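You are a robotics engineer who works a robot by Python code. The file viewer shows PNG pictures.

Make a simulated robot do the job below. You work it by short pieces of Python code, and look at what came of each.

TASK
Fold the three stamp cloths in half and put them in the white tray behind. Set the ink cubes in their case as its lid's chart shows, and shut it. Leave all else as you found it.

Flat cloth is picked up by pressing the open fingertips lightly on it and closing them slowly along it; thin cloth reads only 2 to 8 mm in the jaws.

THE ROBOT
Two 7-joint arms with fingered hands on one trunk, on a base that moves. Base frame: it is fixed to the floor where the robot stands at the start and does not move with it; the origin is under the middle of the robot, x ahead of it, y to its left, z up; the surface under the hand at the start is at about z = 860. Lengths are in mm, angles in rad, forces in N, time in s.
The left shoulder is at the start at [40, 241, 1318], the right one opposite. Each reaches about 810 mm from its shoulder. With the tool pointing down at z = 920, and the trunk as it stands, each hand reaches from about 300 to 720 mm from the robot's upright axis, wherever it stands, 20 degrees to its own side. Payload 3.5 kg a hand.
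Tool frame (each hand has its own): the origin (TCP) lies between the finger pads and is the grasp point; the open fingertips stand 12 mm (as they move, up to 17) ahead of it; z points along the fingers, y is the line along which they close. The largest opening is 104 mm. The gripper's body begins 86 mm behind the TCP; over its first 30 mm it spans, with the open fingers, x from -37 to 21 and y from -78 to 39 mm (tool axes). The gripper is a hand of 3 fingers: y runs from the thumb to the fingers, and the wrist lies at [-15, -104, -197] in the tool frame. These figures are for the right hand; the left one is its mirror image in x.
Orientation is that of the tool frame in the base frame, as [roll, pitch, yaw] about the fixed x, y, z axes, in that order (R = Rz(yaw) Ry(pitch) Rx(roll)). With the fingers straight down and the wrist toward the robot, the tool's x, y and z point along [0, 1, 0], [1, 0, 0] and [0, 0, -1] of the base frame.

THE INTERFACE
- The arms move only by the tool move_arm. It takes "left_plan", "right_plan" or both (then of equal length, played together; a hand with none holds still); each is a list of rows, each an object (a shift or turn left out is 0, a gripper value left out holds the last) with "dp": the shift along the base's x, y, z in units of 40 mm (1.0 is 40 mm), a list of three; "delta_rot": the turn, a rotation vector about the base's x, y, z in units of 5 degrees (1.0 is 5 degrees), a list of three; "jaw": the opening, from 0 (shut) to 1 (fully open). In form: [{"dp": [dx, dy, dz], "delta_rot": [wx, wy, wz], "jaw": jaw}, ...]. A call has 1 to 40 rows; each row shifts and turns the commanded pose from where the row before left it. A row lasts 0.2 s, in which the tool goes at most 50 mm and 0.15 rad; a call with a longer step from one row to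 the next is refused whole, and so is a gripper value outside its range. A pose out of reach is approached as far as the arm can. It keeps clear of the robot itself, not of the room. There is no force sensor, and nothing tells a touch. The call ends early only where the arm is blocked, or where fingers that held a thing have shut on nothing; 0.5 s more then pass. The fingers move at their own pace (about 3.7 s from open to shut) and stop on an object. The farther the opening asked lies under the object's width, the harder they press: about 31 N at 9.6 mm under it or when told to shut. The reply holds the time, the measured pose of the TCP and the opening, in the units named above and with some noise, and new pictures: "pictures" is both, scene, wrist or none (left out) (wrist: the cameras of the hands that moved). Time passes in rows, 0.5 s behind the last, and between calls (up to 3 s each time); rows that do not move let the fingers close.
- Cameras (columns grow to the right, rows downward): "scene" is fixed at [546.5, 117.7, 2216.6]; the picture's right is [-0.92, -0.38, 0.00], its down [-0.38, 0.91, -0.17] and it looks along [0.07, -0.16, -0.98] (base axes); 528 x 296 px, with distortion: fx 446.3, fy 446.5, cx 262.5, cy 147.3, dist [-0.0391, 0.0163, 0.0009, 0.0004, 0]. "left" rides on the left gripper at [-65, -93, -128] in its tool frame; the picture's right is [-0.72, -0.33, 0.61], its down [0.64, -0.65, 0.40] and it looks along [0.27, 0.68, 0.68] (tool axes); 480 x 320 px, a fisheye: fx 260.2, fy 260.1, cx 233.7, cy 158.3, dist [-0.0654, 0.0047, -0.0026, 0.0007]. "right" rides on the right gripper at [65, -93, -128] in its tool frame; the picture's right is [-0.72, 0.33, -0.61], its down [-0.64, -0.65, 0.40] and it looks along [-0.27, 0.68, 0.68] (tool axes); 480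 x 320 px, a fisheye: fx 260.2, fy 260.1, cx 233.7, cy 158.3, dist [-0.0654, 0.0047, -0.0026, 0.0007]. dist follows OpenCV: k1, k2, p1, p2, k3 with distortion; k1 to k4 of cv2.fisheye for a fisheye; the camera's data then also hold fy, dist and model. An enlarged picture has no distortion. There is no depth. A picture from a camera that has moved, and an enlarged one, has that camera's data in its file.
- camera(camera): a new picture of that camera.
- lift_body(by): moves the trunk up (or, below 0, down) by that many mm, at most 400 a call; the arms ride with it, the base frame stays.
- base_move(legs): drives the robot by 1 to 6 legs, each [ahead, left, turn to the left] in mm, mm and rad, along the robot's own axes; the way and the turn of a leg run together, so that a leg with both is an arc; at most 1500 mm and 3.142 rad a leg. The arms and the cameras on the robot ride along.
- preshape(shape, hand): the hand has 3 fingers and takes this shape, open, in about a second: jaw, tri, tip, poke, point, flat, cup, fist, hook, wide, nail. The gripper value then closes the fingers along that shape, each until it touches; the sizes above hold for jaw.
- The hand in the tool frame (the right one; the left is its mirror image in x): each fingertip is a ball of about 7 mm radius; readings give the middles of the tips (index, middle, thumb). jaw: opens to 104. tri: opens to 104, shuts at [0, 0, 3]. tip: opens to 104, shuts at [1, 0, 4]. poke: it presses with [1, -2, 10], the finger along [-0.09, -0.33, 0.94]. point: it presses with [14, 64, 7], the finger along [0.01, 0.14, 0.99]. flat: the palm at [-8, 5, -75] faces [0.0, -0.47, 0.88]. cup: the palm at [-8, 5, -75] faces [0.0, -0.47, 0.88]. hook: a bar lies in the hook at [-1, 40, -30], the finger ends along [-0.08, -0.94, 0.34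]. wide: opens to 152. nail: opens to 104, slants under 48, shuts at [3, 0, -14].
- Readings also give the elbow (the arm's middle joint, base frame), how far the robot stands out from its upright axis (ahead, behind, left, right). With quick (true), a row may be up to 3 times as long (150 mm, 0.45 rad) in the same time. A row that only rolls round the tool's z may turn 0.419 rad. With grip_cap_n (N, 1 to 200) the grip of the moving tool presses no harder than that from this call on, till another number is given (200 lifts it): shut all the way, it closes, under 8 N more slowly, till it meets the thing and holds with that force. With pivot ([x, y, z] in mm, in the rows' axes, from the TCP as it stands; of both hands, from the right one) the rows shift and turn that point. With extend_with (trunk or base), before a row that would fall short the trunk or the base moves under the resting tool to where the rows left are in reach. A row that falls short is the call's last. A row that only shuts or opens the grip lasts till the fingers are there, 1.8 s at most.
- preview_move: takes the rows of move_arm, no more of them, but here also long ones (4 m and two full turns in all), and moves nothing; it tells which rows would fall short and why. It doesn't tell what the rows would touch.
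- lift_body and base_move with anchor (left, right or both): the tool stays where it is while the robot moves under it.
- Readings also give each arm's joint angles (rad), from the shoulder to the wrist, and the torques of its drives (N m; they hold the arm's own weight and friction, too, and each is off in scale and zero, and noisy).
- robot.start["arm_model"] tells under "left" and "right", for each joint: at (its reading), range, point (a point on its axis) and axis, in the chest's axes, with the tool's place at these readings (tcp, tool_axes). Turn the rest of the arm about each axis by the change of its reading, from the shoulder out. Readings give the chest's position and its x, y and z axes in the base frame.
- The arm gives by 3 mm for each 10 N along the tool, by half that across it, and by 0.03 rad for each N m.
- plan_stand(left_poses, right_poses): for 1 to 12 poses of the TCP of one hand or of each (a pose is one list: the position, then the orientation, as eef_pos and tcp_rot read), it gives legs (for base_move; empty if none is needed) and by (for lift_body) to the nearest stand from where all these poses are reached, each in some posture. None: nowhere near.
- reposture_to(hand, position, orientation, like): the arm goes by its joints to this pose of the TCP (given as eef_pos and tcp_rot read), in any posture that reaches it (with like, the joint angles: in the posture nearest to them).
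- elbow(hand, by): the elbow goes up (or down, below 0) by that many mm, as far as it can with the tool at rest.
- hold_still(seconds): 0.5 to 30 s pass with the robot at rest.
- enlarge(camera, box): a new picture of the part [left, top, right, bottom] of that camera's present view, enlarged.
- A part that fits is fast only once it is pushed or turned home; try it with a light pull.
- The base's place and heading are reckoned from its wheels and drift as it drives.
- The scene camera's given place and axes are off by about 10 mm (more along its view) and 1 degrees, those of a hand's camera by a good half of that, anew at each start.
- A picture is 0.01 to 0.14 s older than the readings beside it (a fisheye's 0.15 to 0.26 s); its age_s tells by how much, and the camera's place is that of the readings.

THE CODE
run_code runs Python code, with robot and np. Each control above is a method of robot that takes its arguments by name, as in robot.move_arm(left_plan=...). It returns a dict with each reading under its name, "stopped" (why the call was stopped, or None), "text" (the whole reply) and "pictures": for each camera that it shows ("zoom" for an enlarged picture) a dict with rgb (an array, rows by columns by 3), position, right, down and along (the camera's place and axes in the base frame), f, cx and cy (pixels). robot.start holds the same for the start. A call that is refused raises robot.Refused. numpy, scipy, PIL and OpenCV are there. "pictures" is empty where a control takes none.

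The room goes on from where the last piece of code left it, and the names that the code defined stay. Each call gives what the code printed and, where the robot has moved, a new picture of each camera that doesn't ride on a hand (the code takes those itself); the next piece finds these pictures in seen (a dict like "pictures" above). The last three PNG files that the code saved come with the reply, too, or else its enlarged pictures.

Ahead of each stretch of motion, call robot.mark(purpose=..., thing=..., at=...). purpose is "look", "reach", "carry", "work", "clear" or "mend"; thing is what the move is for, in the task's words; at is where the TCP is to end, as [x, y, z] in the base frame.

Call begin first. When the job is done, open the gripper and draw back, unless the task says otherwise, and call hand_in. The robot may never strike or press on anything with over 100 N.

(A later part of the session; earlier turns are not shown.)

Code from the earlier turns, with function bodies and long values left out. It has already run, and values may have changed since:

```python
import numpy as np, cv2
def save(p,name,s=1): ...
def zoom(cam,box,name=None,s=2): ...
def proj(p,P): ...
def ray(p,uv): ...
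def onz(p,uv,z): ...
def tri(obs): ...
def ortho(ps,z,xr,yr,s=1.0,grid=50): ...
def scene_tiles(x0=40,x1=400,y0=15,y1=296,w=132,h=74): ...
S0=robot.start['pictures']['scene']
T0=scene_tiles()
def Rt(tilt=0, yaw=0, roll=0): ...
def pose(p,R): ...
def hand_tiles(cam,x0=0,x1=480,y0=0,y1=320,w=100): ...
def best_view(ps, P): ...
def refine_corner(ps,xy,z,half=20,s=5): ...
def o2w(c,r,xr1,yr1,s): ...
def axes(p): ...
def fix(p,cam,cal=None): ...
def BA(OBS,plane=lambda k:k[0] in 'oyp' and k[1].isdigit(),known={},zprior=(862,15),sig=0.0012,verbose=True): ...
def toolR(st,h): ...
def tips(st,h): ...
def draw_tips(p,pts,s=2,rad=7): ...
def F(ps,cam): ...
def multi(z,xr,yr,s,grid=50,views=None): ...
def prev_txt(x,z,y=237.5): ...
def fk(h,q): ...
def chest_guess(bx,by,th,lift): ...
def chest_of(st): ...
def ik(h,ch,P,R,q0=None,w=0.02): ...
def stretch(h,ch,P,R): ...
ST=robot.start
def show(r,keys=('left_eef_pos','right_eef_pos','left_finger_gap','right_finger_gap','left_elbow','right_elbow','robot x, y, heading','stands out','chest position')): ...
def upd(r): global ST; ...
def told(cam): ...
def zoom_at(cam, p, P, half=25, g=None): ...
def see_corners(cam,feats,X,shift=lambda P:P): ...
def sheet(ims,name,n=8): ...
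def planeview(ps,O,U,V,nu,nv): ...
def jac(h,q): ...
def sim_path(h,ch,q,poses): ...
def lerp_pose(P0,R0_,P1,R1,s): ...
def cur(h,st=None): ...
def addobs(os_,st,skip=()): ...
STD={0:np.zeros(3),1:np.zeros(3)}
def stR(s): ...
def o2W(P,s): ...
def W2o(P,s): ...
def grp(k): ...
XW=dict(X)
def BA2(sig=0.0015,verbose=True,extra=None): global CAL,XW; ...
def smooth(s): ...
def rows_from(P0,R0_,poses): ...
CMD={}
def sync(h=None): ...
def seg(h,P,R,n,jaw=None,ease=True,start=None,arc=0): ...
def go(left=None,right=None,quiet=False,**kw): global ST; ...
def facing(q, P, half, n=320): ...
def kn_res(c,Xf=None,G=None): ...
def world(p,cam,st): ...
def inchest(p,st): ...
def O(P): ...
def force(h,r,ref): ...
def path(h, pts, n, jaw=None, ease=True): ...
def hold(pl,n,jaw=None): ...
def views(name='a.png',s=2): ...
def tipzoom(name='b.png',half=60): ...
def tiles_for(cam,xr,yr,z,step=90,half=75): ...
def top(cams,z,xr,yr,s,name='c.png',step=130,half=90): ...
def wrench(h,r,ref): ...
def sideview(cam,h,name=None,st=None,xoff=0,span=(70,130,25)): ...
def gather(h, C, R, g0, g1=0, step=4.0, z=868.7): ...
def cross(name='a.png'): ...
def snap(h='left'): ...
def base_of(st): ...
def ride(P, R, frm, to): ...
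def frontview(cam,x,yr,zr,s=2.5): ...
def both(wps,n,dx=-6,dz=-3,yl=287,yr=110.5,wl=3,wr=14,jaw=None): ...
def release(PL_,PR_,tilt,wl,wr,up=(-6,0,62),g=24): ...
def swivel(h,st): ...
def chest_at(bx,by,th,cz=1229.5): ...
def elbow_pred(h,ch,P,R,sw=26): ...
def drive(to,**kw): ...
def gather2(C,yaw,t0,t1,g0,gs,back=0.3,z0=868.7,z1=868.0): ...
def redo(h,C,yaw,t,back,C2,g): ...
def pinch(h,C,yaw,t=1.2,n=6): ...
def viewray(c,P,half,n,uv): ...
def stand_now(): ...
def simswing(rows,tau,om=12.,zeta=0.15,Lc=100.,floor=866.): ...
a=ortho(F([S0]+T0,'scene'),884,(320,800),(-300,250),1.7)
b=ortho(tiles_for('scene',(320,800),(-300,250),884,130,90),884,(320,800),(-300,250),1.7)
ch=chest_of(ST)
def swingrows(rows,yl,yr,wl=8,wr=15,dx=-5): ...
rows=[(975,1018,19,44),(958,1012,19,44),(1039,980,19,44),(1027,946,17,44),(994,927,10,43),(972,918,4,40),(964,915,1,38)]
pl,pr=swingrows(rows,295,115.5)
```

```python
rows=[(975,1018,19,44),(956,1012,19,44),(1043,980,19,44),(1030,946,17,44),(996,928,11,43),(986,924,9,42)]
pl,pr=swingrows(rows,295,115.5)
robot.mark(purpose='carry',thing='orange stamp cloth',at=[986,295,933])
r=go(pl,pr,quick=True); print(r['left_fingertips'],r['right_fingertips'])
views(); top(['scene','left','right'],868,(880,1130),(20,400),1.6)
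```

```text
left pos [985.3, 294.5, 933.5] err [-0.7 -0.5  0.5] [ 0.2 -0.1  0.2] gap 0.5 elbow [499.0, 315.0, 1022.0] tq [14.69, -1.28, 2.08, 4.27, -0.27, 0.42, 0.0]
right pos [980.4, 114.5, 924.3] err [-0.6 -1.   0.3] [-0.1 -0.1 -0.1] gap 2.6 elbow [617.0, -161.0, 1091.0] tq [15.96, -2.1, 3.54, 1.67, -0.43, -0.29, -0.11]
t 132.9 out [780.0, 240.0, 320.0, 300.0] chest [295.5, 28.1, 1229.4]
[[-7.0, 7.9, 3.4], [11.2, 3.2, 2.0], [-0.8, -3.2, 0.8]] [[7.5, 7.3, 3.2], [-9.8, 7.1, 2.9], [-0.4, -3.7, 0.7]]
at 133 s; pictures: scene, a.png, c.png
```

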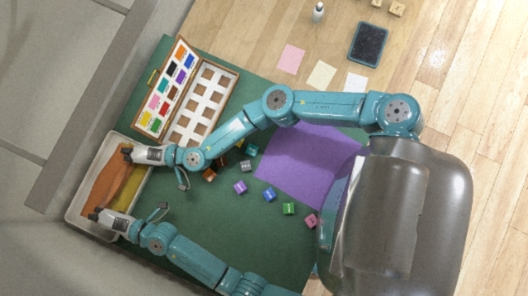

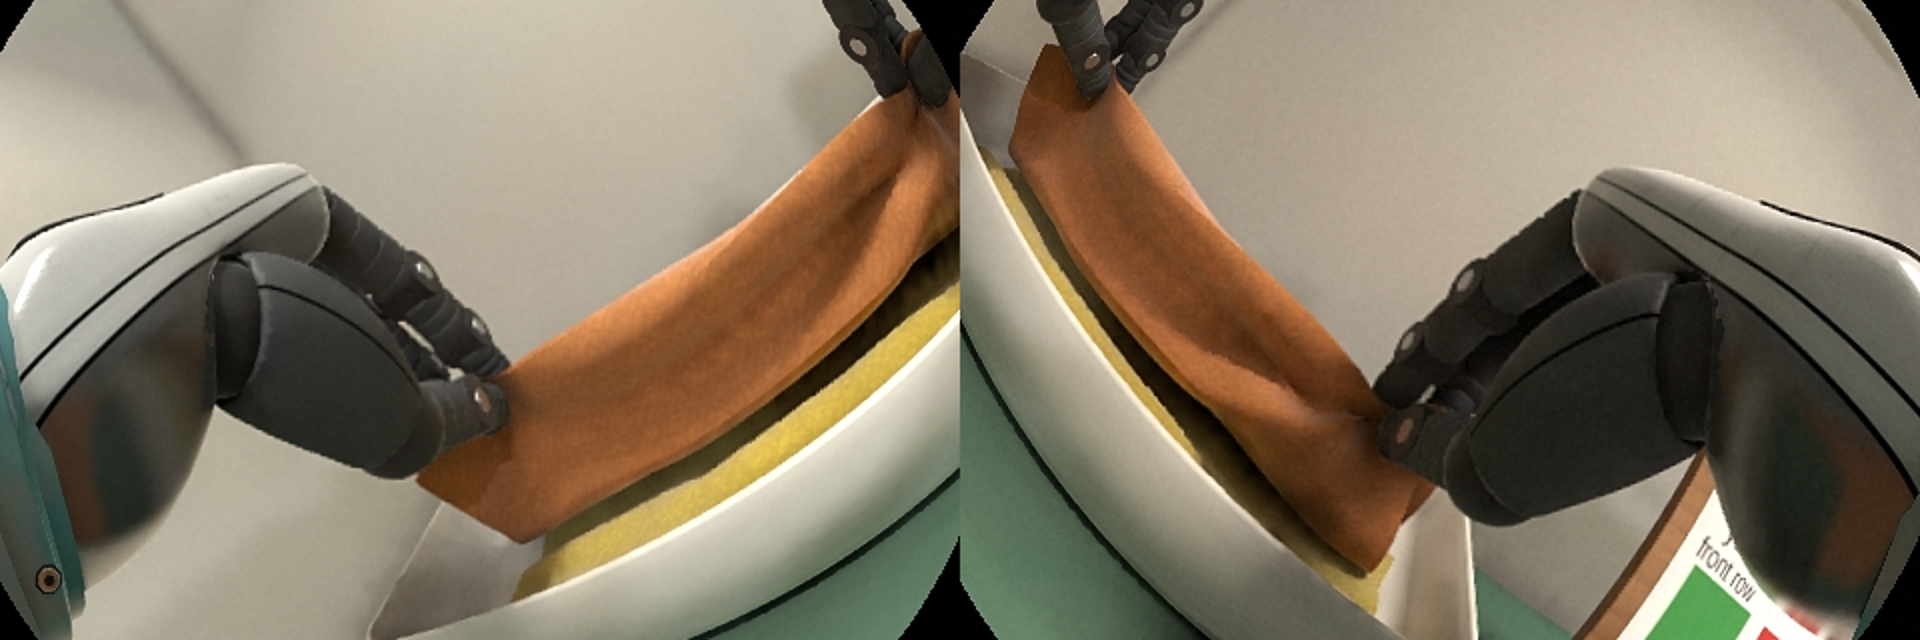

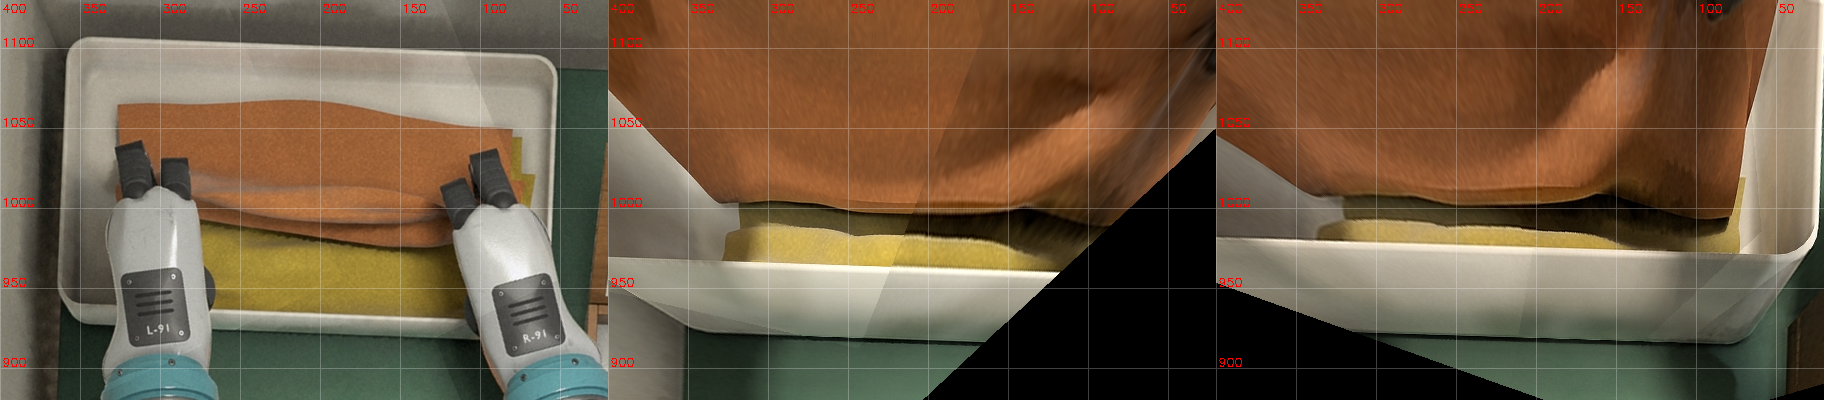

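```python
robot.mark(purpose='carry',thing='orange stamp cloth',at=[960,295,906])
pl=path('left',[([968,295,917],Rt(37,8)),([960,295,906],Rt(30,8))],6); pr=path('right',[([964,115,913],Rt(37,14)),([957,115,905],Rt(30,13))],6)
r=go(pl,pr)
def let_go(h,w,end,Rend,g=26,n=7):
    P,R=CMD[h]; pl=[(P+R[:,1]*3,R,12),(P+R[:,1]*7,R,g),(P+R[:,1]*9,R,g)]
    Q=pl[-1][0]
    for i in range(1,n+1):
        s=smooth(i/n); p,r_=lerp_pose(Q,R,end,Rend,s); pl.append((p,r_,g))
    return pl
robot.mark(purpose='clear',thing='orange stamp cloth',at=[962,290,958])
r=go(let_go('left',8,[962,290,958],Rt(13,8)),let_go('right',13,[957,112,958],Rt(13,13))); print(swivel('left',ST))
views(); top(['scene'],870,(880,1130),(20,400),2.5)
```

```text
left pos [959.2, 294.7, 906.3] err [-0.8 -0.3  0.3] [-0.1  0.1 -0. ] gap 0.5 elbow [496.0, 339.0, 1027.0] tq [14.38, 0.35, 2.75, 3.91, -0.29, 0.39, -0.04]
right pos [956.3, 114.4, 905.5] err [-0.7 -0.6  0.5] [0.1 0.  0.1] gap 2.6 elbow [623.0, -164.0, 1103.0] tq [15.44, -1.71, 3.43, 1.89, -0.52, 0.09, -0.04]
t 134.6 out [760.0, 240.0, 350.0, 300.0] chest [295.5, 28.0, 1229.8]
left pos [961.3, 289.5, 959.0] err [-0.7 -0.5  1. ] [-0.1 -0.1 -0. ] gap 26.8 elbow [541.0, 334.0, 1088.0] tq [15.23, -1.03, 3.01, 3.97, -0.37, 0.43, 0.01]
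right pos [956.3, 111.5, 958.3] err [-0.7 -0.5  0.3] [-0.   0.1 -0.1] gap 25.0 elbow [639.0, -149.0, 1156.0] tq [16.6, -1.84, 3.34, 1.88, -0.48, 0.35, -0.03]
t 137.1 out [790.0, 240.0, 340.0, 300.0] chest [295.6, 28.0, 1229.8]
(543, 106, 33)
at 137 s; pictures: scene, a.png, c.png
```

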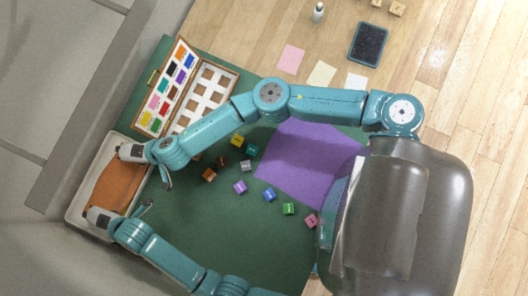

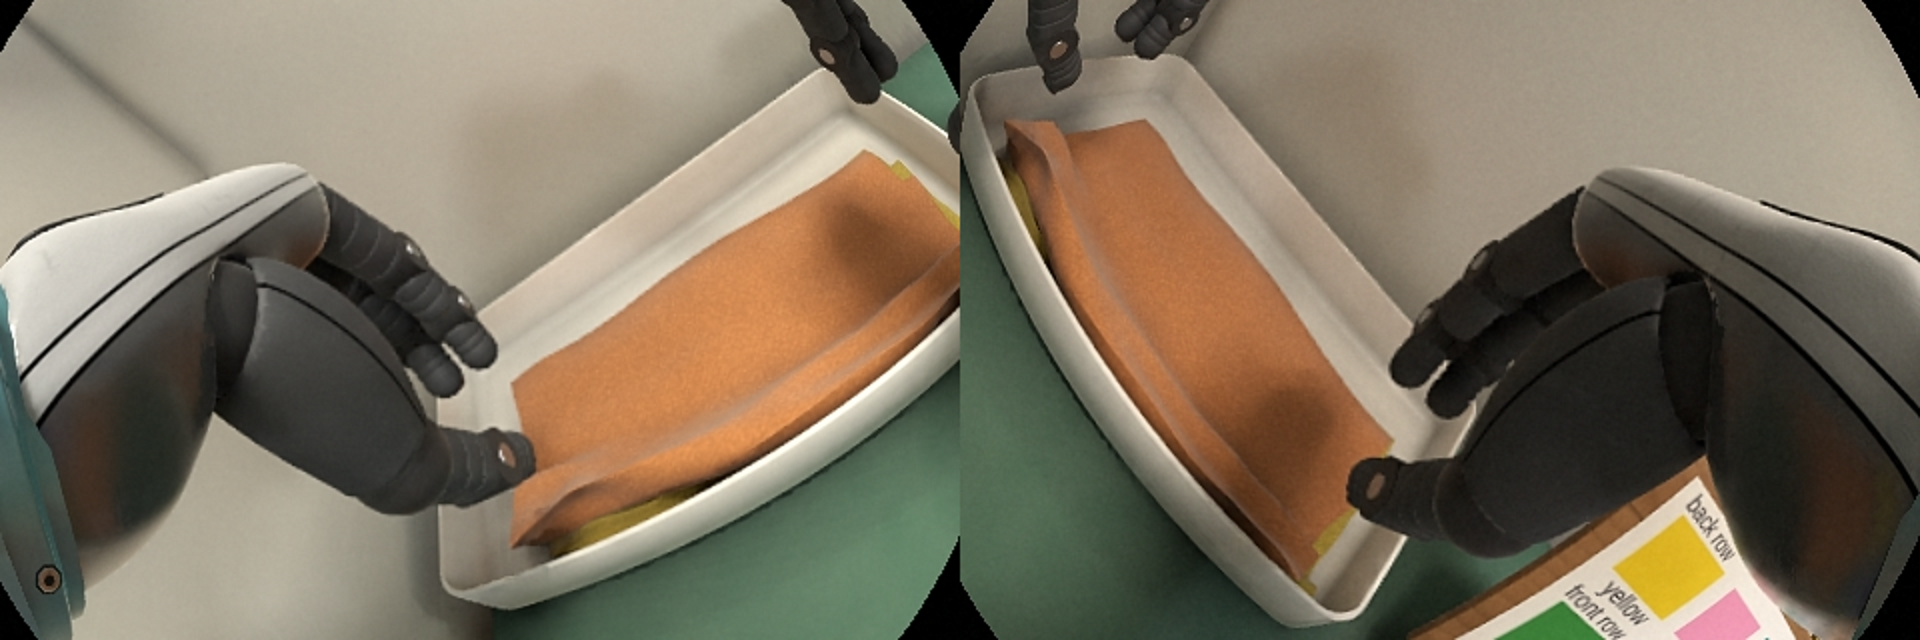

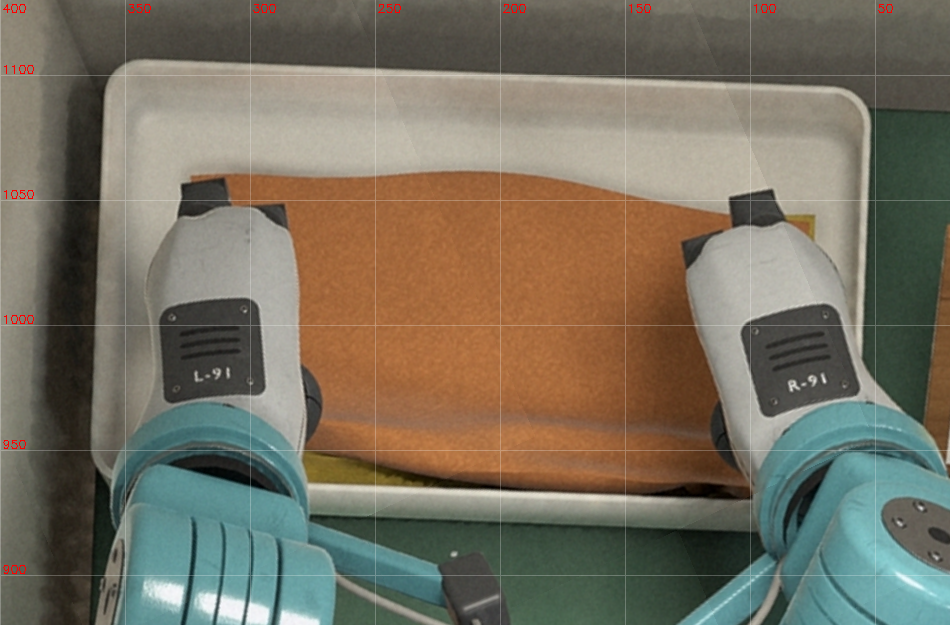

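```python
robot.mark(purpose='reach',thing='purple stamp cloth',at=[519,-10,870])
r=drive((35,-80,0.06)); print(stand_now())
SID=5; STD[5]=STD[4].copy()
top(['scene'],872,(880,1130),(20,400),2.5); 
oL,i1,_=see_corners('left',['p1','p2'],XW,O); oR,i2,_=see_corners('right',['p1','p2'],XW,O)
top(['scene','left','right'],884,(600,960),(-290,120),1.5,'b.png')
save(ortho(tiles_for('scene',(330,660),(-270,70),861,130,90),861,(330,660),(-270,70),2.8,25),'o.png')
```

```text
t 138.7 stopped None {'L_eef_pos': [761.5, 125.7, 960.1], 'R_eef_pos': [741.8, -50.7, 959.7], 'L_finger_gap': 26.8, 'R_finger_gap': 25.0, 'L_elbow': [348.0, 206.0, 1088.0], 'R_elbow': [405.0, -283.0, 1156.0], 'robot x, y, heading': [39.4, -83.9, 0.061], 'stands out': [780.0, 240.0, 340.0, 300.0], 'chest position': [75.8, -78.6, 1229.9]}
leg [-2.29376e+02 -7.89960e+01 -8.50000e-02] heading 0.061 [15.67, 0.35, 3.07, 3.82, -0.33, 0.5, -0.01]
(np.float64(34.9484726798679), np.float64(-81.10077980088174), np.float64(0.06114001438345607))
at 139 s; pictures: scene, c.png, b.png, o.png
```

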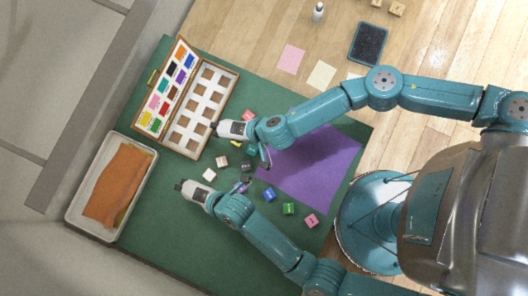

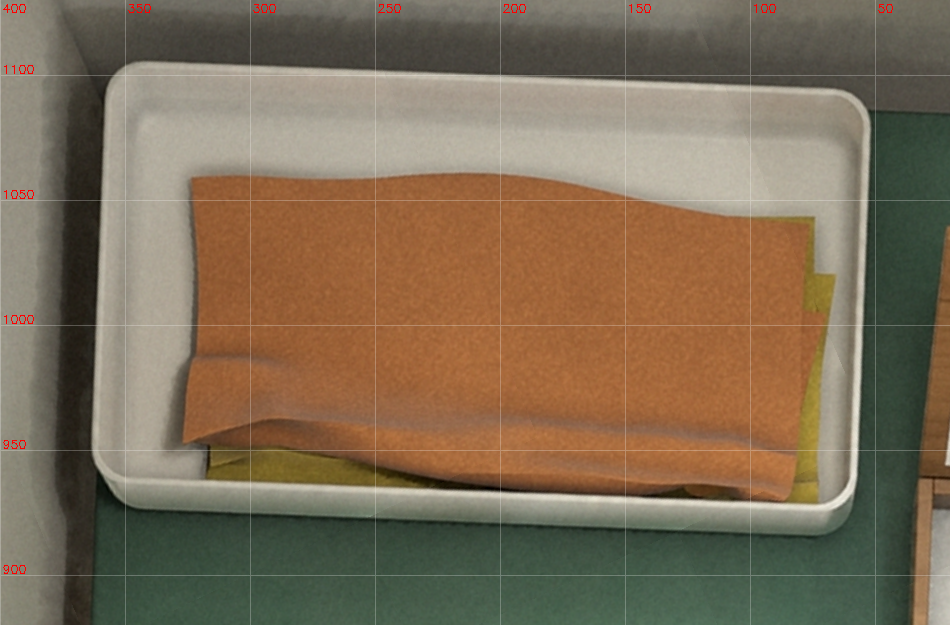

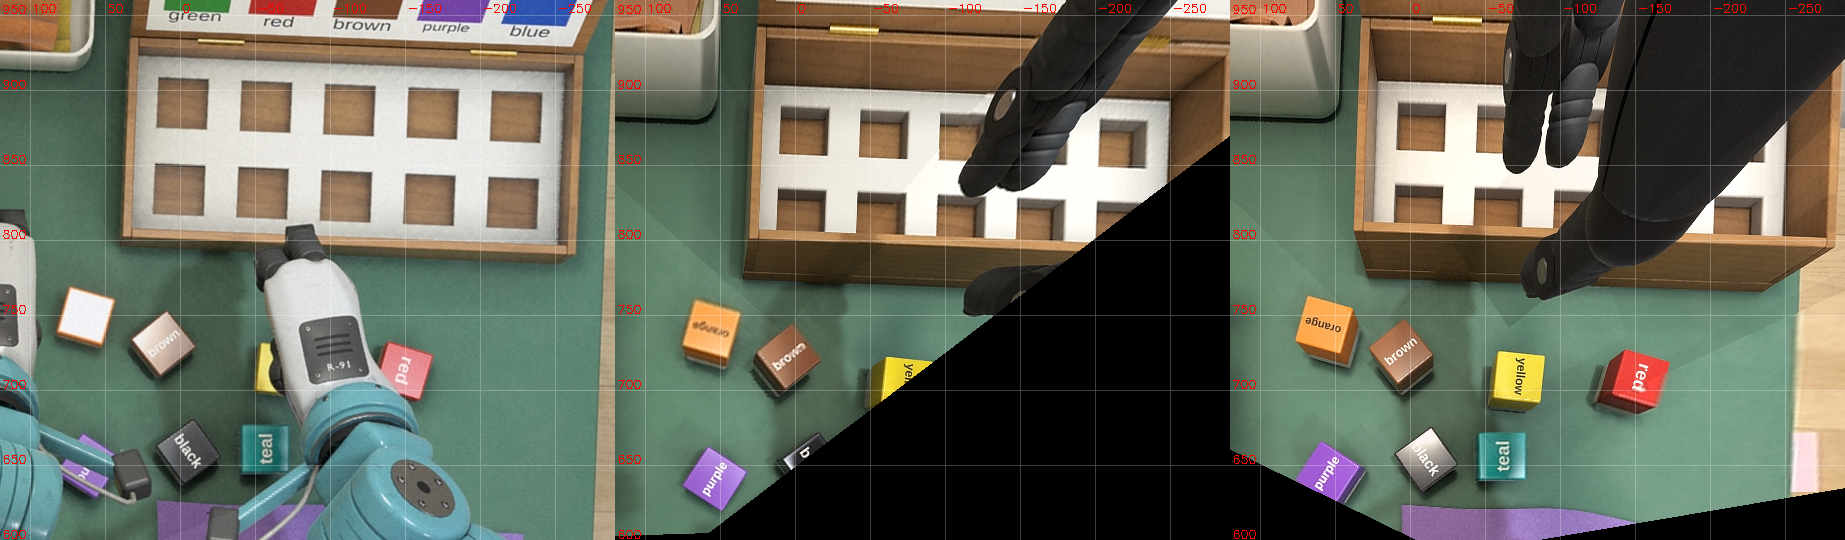

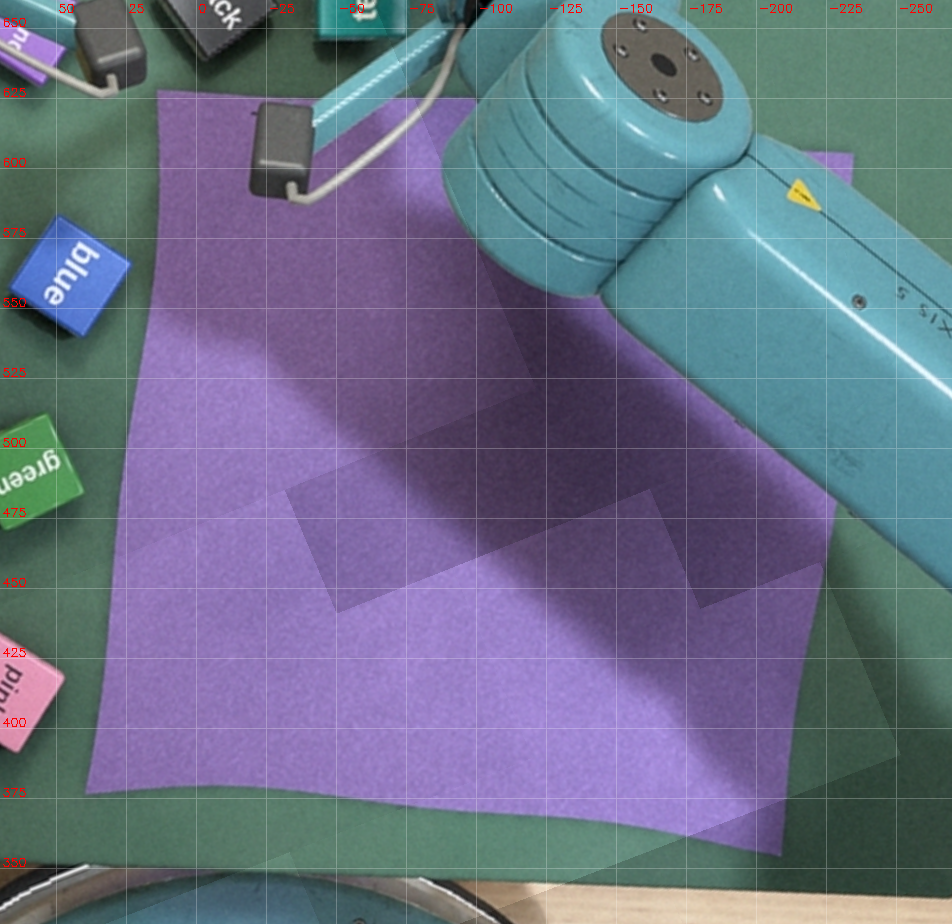

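```python
import inspect
print(STD, SID)
top(['scene'],861,(330,800),(-300,150),2,'a.png')
views('b.png')
print(ST['text'])
```

```text
{0: array([0., 0., 0.]), 1: array([-0.50655647, -1.62820151, -0.00277733]), 2: array([-0.50655647, -1.62820151, -0.00277733]), 3: array([-1.00655647e+00, -5.12820151e+00, -2.77732609e-03]), 4: array([-1.00655647e+00, -5.12820151e+00, -2.77732609e-03]), 5: array([-1.00655647e+00, -5.12820151e+00, -2.77732609e-03])} 5
t: 138.7
left_eef_pos: [761.5, 125.7, 960.1]
left_tcp_rot: [2.909, 0.0, 1.627]
left_finger_gap: 26.8
left_shape: jaw
left_fingertips: [[-5.8, 19.8, 4.3], [11.0, 21.6, 3.8], [-0.6, -20.7, 2.9]]
left_joint angles: [1.121, 0.143, -0.599, 0.942, 0.236, -0.984, 0.45]
left_joint torques: [15.67, 0.35, 3.07, 3.82, -0.33, 0.5, -0.01]
left_elbow: [348.0, 206.0, 1088.0]
right_eef_pos: [741.8, -50.7, 959.7]
right_tcp_rot: [2.913, 0.0, 1.71]
right_finger_gap: 25.0
right_shape: jaw
right_fingertips: [[6.1, 19.6, 3.7], [-10.8, 19.8, 3.9], [0.4, -20.7, 3.7]]
right_joint angles: [1.429, 0.044, -1.45, 0.876, 0.59, -0.916, 1.028]
right_joint torques: [16.52, -1.19, 3.39, 2.04, -0.43, 0.51, -0.05]
right_elbow: [405.0, -283.0, 1156.0]
trunk travel left (down, up): [-324.0, 430.0]
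robot x, y, heading: [39.4, -83.9, 0.061]
stands out: [780.0, 240.0, 340.0, 300.0]
chest position: [75.8, -78.6, 1229.9]
chest axes: [[0.9924, 0.0608, -0.107], [-0.0611, 0.9981, 0.0004], [0.1068, 0.0061, 0.9943]]
at 139 s; pictures: a.png, b.png
```

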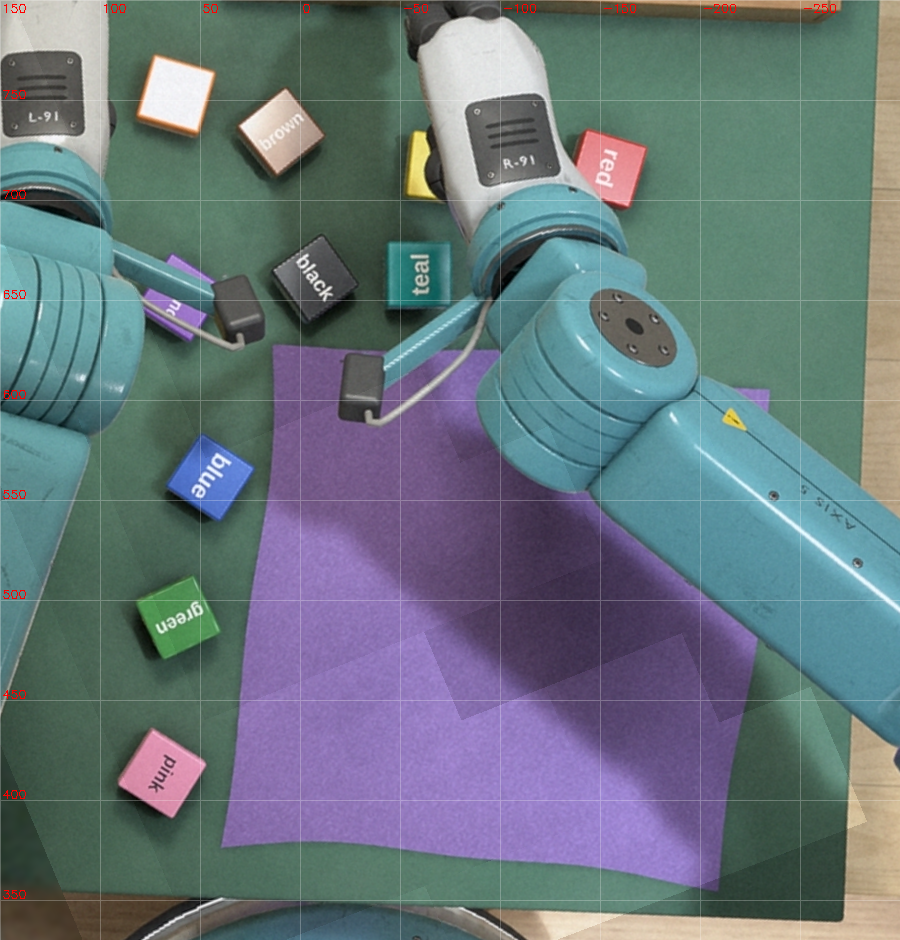

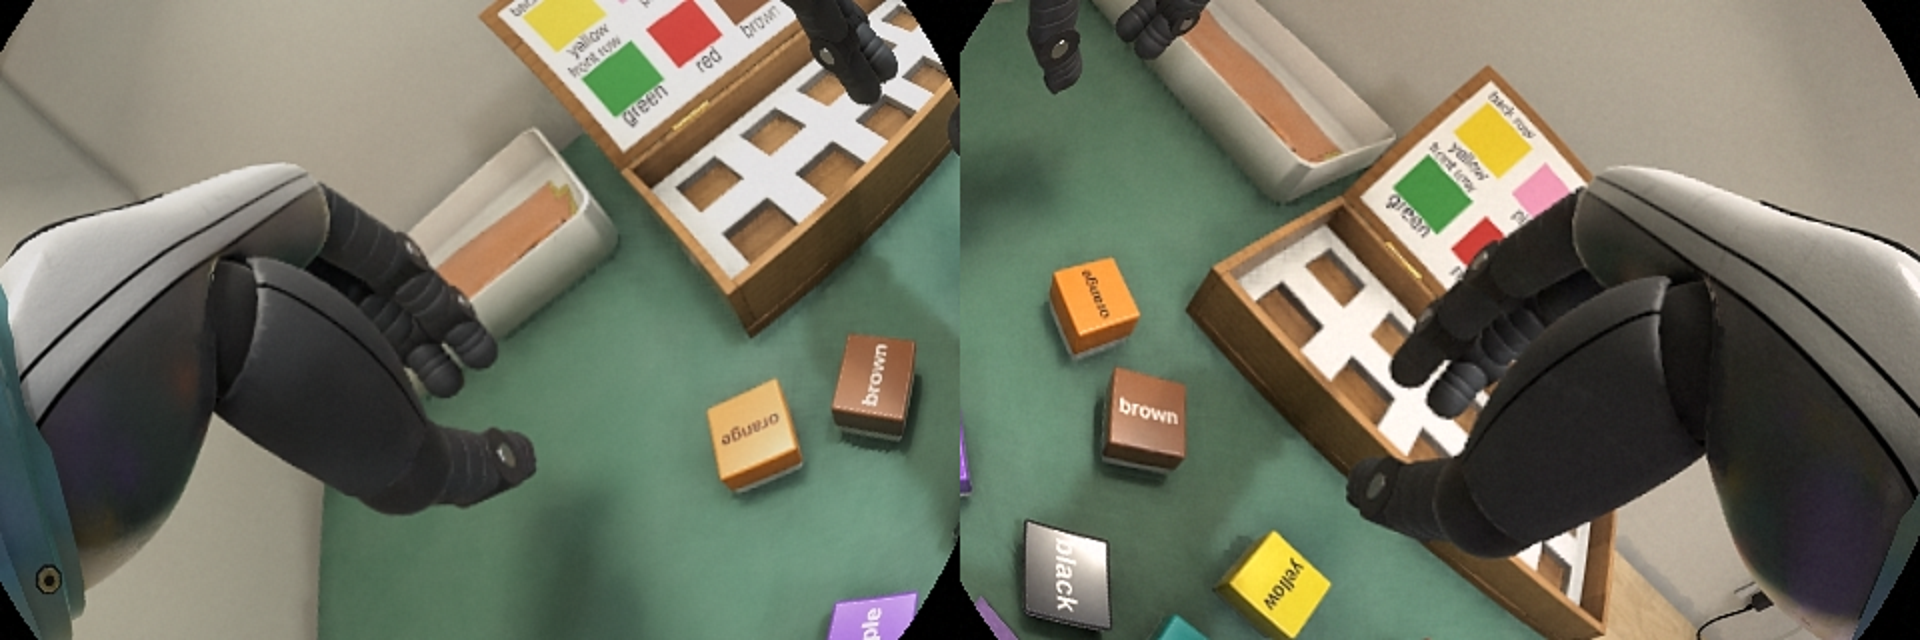

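```python
u=np.array([np.cos(np.radians(-6)),np.sin(np.radians(-6)),0])
CL=O(np.array([502.5,-10,0])+13*u); CR=O(np.array([483,-189,0])+13*u); print(CL,CR)
Rp=Rt(-0.2,-6)
pl=path('left',[(np.array([CL[0]+45,CL[1]+22,935]),Rt(2,-4)),(np.array([CL[0],CL[1],880]),Rp)],12,jaw=54)
pr=path('right',[(np.array([CR[0]+45,CR[1]+22,935]),Rt(2,-3)),(np.array([CR[0],CR[1],880]),Rp)],12,jaw=54)
for a,b in zip(pl,pr): print(a[0].round(),b[0].round())
print(robot.preview_move(left_plan=rows_from(*CMD['left'],pl),right_plan=rows_from(*CMD['right'],pr))['text'])
robot.mark(purpose='reach',thing='purple stamp cloth',at=[float(CL[0]),float(CL[1]),880.])
r=go(pl,pr)
print(r['left_fingertips'],r['right_fingertips'])
top(['scene'],861,(330,700),(-300,120),2,'a.png'); save(np.hstack([snap('left'),snap('right')]),'b.png')
```

```text
[516.45296798  -6.4627305    0.        ] [ 497.45018391 -185.51619792    0.        ]
[755. 122. 960.] [736. -54. 960.]
[738. 112. 960.] [719. -64. 959.]
[714.  98. 959.] [694. -79. 959.]
[685.  82. 957.] [665. -96. 957.]
[653.  64. 954.] [ 634. -114.  954.]
[622.  47. 949.] [ 603. -131.  949.]
[592.  32. 943.] [ 573. -147.  943.]
[566.  18. 936.] [ 547. -161.  936.]
[545.   7. 923.] [ 526. -172.  923.]
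[530.  -0. 902.] [ 511. -179.  902.]
[520.  -5. 886.] [ 501. -184.  886.]
[516.  -6. 880.] [ 497. -186.  880.]
every row is in reach
left fingertips at the last pose, as now bent (base frame): [[537.0, -14.0, 874.0], [540.0, 3.0, 874.0], [497.0, -4.0, 875.0]]
right fingertips at the last pose, as now bent (base frame): [[520.0, -181.0, 875.0], [518.0, -198.0, 875.0], [478.0, -183.0, 876.0]]
left pos [517.9, -5.9, 878.1] err [ 1.4  0.6 -1.9] [0.2 0.1 0.1] gap 52.8 elbow [246.0, 218.0, 978.0] tq [9.67, -2.52, 3.21, 3.62, -0.48, 0.39, 0.02]
right pos [499.6, -185.1, 879.1] err [ 2.1  0.4 -0.9] [-0.1 -0.1  0.2] gap 51.2 elbow [347.0, -464.0, 1104.0] tq [11.31, 0.53, 4.23, 2.5, -0.46, 0.0, -0.08]
t 141.5 out [550.0, 240.0, 350.0, 460.0] chest [78.1, -77.8, 1230.2]
[[-5.8, 34.0, 4.0], [10.8, 34.7, 4.3], [0.3, -35.1, 3.3]] [[6.7, 34.2, 4.6], [-10.8, 33.9, 4.0], [0.5, -35.0, 2.5]]
at 141 s; pictures: scene, a.png, b.png
```

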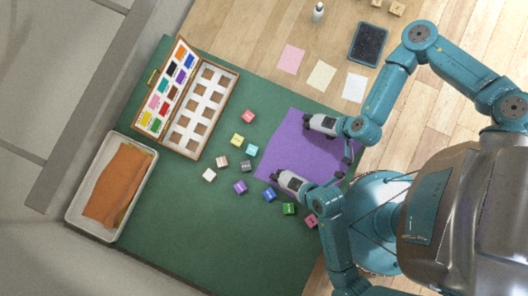

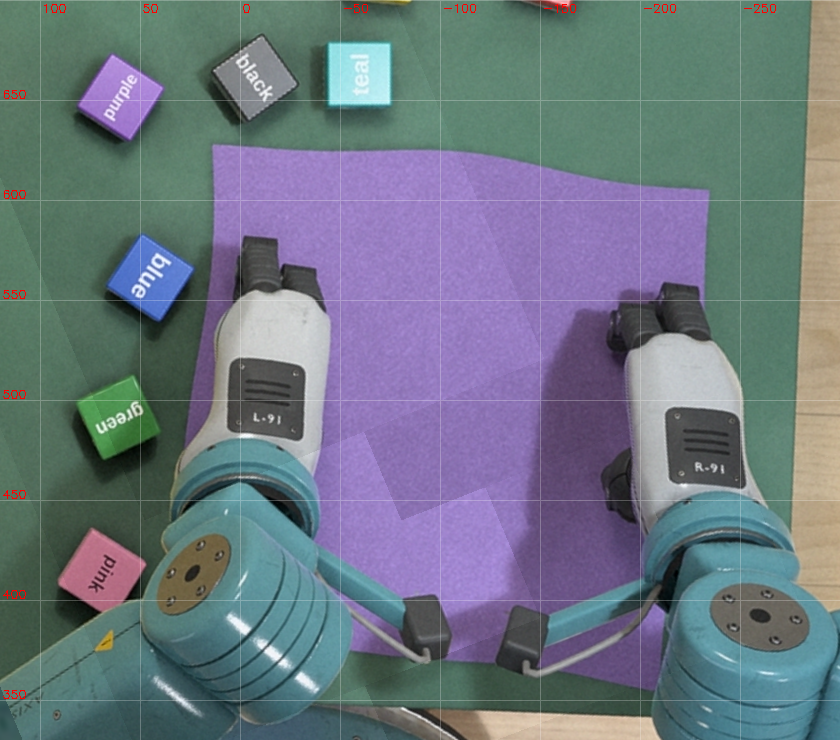

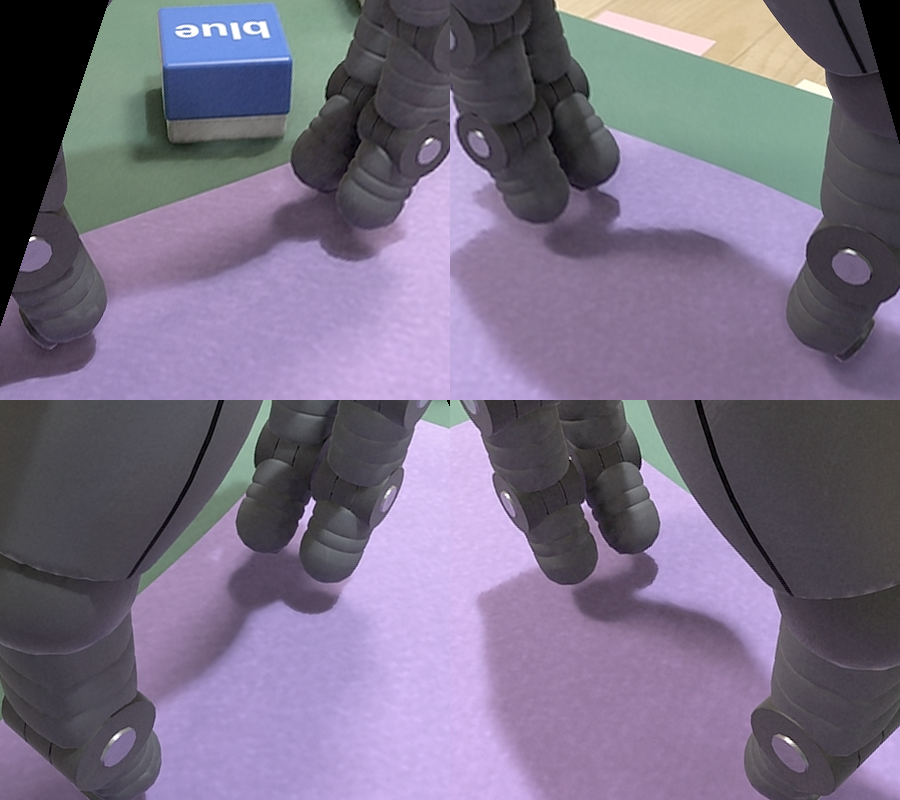

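```python
robot.mark(purpose='reach',thing='purple stamp cloth',at=[float(CL[0]-16),float(CL[1]+2),868.])
gs=[50,46,42,38,34,30,26,22,18]
def pinchplan(C,z0,z1):
    p=[(np.array([C[0],C[1],873.]),Rp,None),(np.array([C[0],C[1],z0]),Rp,None),(np.array([C[0],C[1],z0]),Rp,None)]
    p+=gather2(C,-6,-0.2,0.6,54,gs,back=0.45,z0=z0,z1=z1)
    return p
pl=pinchplan(CL,869.0,867.6); pr=pinchplan(CR,868.5,867.2)
r=go(pl,pr)
print(r['left_fingertips'],r['right_fingertips'])
top(['scene'],861,(330,700),(-300,120),2,'a.png'); save(np.hstack([snap('left'),snap('right')]),'b.png')
```

```text
left pos [503.7, -4.6, 869.9] err [3.4 0.2 1.8] [-0.1 -0.3  0.1] gap 16.6 elbow [231.0, 224.0, 971.0] tq [6.78, -1.49, 1.88, 2.15, 0.26, -0.31, -0.09]
right pos [486.2, -182.6, 870.3] err [4.9 1.2 2.7] [ 0.1 -0.5 -0. ] gap 16.9 elbow [342.0, -463.0, 1094.0] tq [5.05, 0.76, 1.09, 2.47, 0.97, 0.05, -0.13]
t 144.3 out [530.0, 240.0, 360.0, 460.0] chest [77.7, -77.9, 1230.2]
[[-4.6, 10.2, 2.6], [11.7, 13.6, 1.8], [-1.4, -3.7, -1.3]] [[6.2, 11.5, 2.4], [-10.8, 12.0, 0.7], [1.9, -0.4, -2.0]]
at 144 s; pictures: scene, a.png, b.png
```

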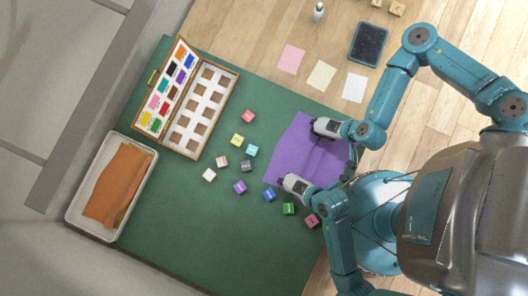

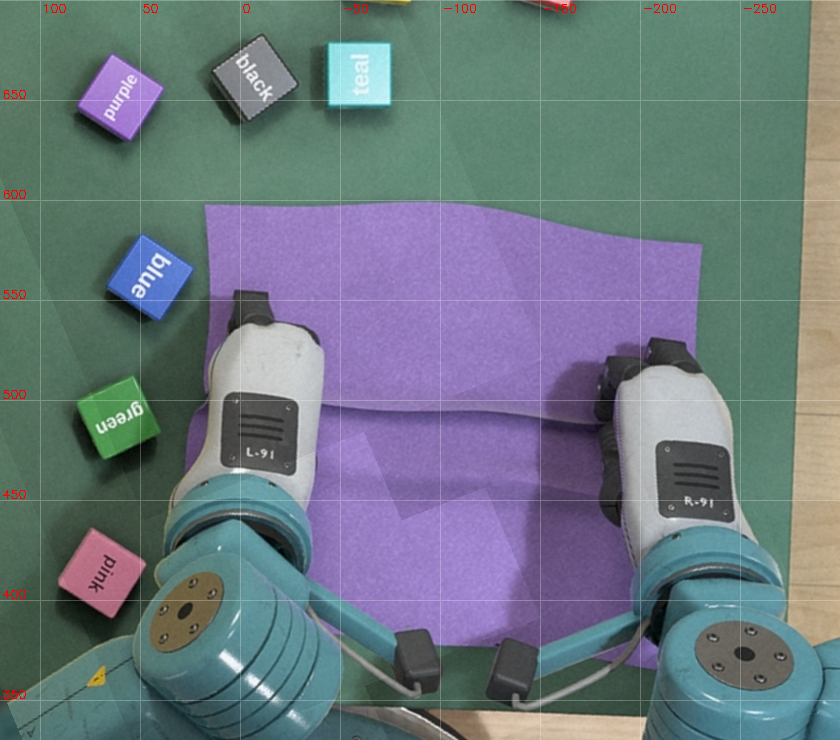

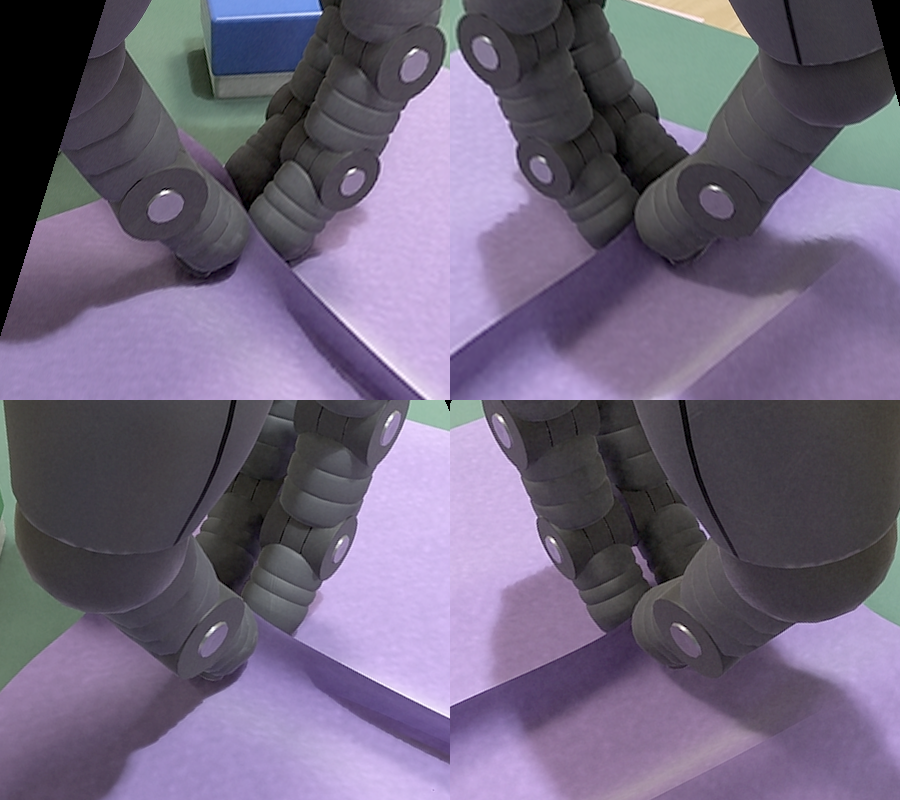

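```python
views('a.png')
top(['left','right'],861,(340,640),(-260,60),2,'b.png',step=100,half=70)
top(['scene'],861,(340,640),(-260,60),3,'c.png',step=100,half=70)
```

```text
at 144 s; pictures: a.png, b.png, c.png
```

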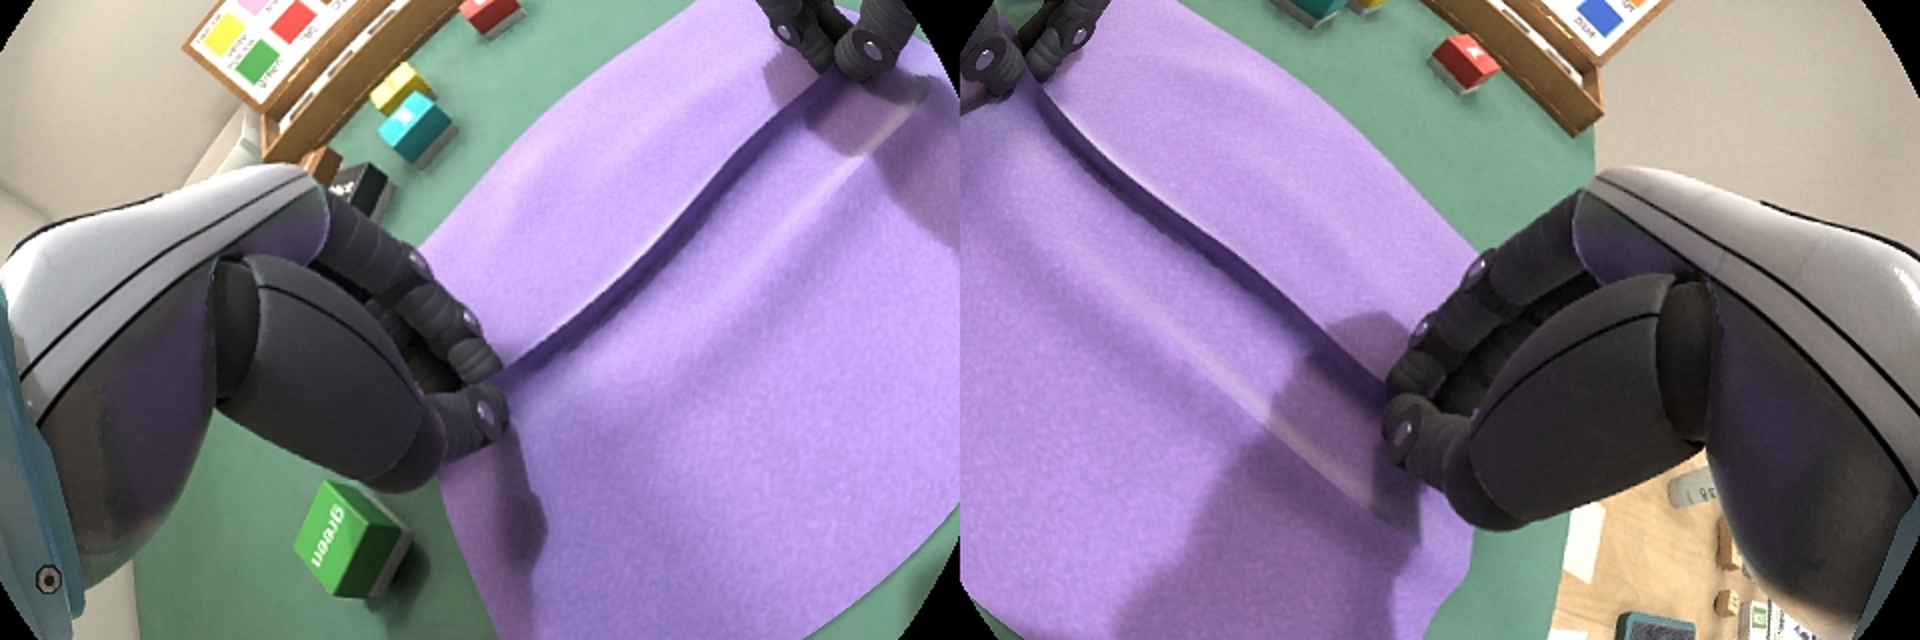

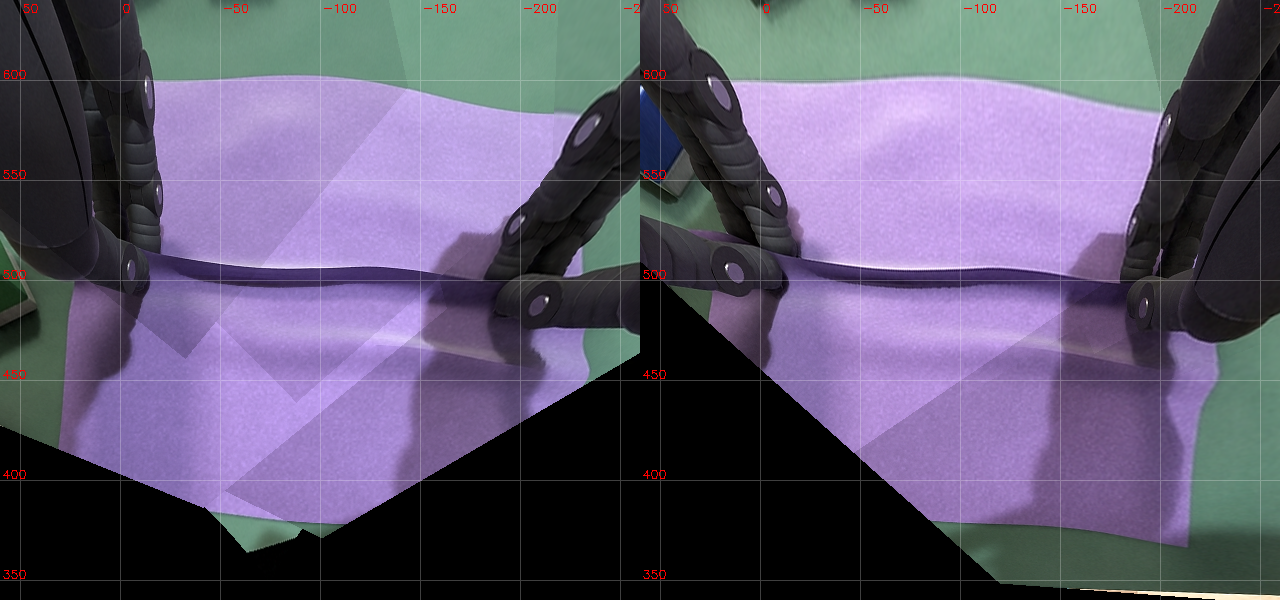

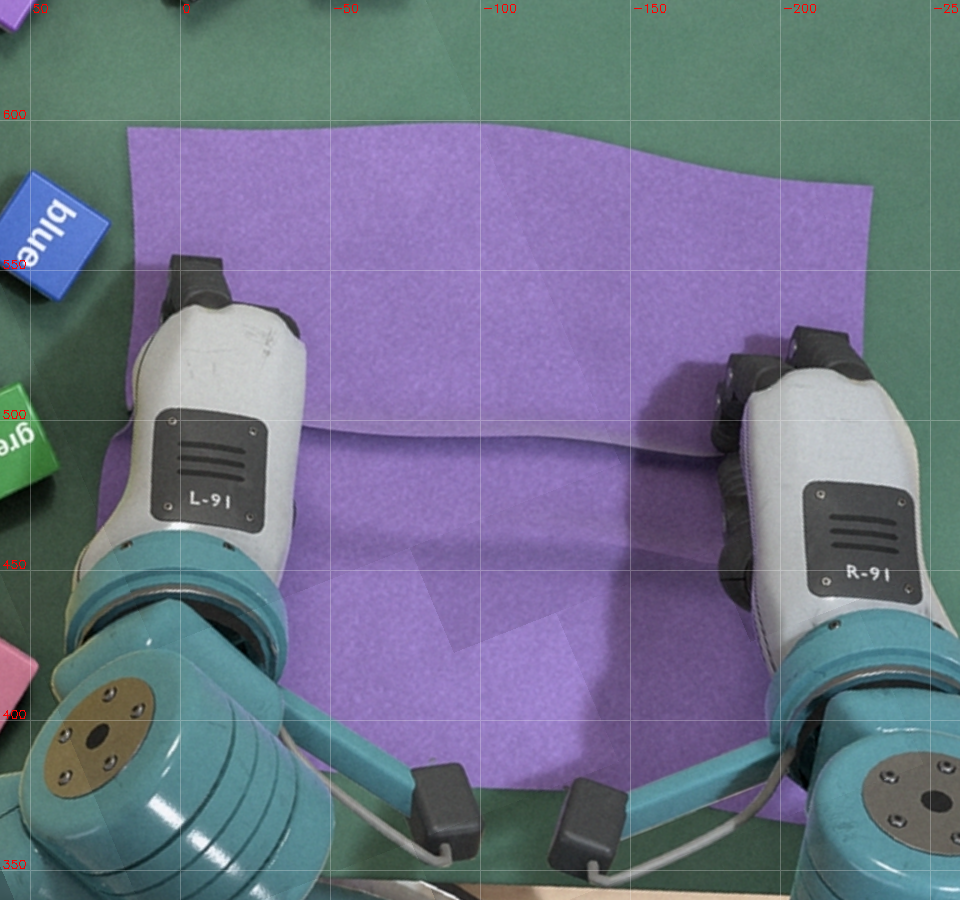

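```python
robot.mark(purpose='mend',thing='purple stamp cloth',at=[488.,-3.,875.])
C2L=np.array([488.0,-3.3,0]); C2R=np.array([470.0,-181.5,0])
def reopen(h,C,t):
    P,R=cur(h)
    return [(P+[0,0,2.5],R,22),(P+[-3,0.3,5],Rt(0.6,-6),32),(np.array([C[0]+4,C[1],877]),Rt(t,-6),44),(np.array([C[0],C[1],877]),Rt(t,-6),46),(np.array([C[0],C[1],875.5]),Rt(t,-6),46)]
r=go(reopen('left',C2L,1.0),reopen('right',C2R,1.4))
print(r['left_fingertips'],r['right_fingertips'])
top(['scene'],861,(340,640),(-260,60),2,'a.png'); save(np.hstack([snap('left'),snap('right')]),'b.png')
```

```text
left pos [489.6, -2.4, 874.5] err [ 1.6  0.9 -1. ] [ 0.1 -0.   0.1] gap 43.9 elbow [226.0, 232.0, 969.0] tq [9.25, -1.6, 3.39, 3.52, -0.4, 0.32, -0.04]
right pos [472.1, -180.8, 874.6] err [ 2.1  0.7 -0.9] [-0.1  0.  -0. ] gap 44.5 elbow [341.0, -462.0, 1091.0] tq [10.02, 0.52, 4.12, 2.64, -0.45, -0.04, -0.08]
t 145.8 out [520.0, 240.0, 370.0, 460.0] chest [78.2, -77.9, 1229.9]
[[-5.0, 30.5, 4.4], [11.2, 30.3, 3.7], [0.1, -29.7, 3.4]] [[5.9, 29.5, 3.8], [-11.3, 29.8, 3.9], [0.1, -29.7, 3.1]]
at 146 s; pictures: scene, a.png, b.png
```

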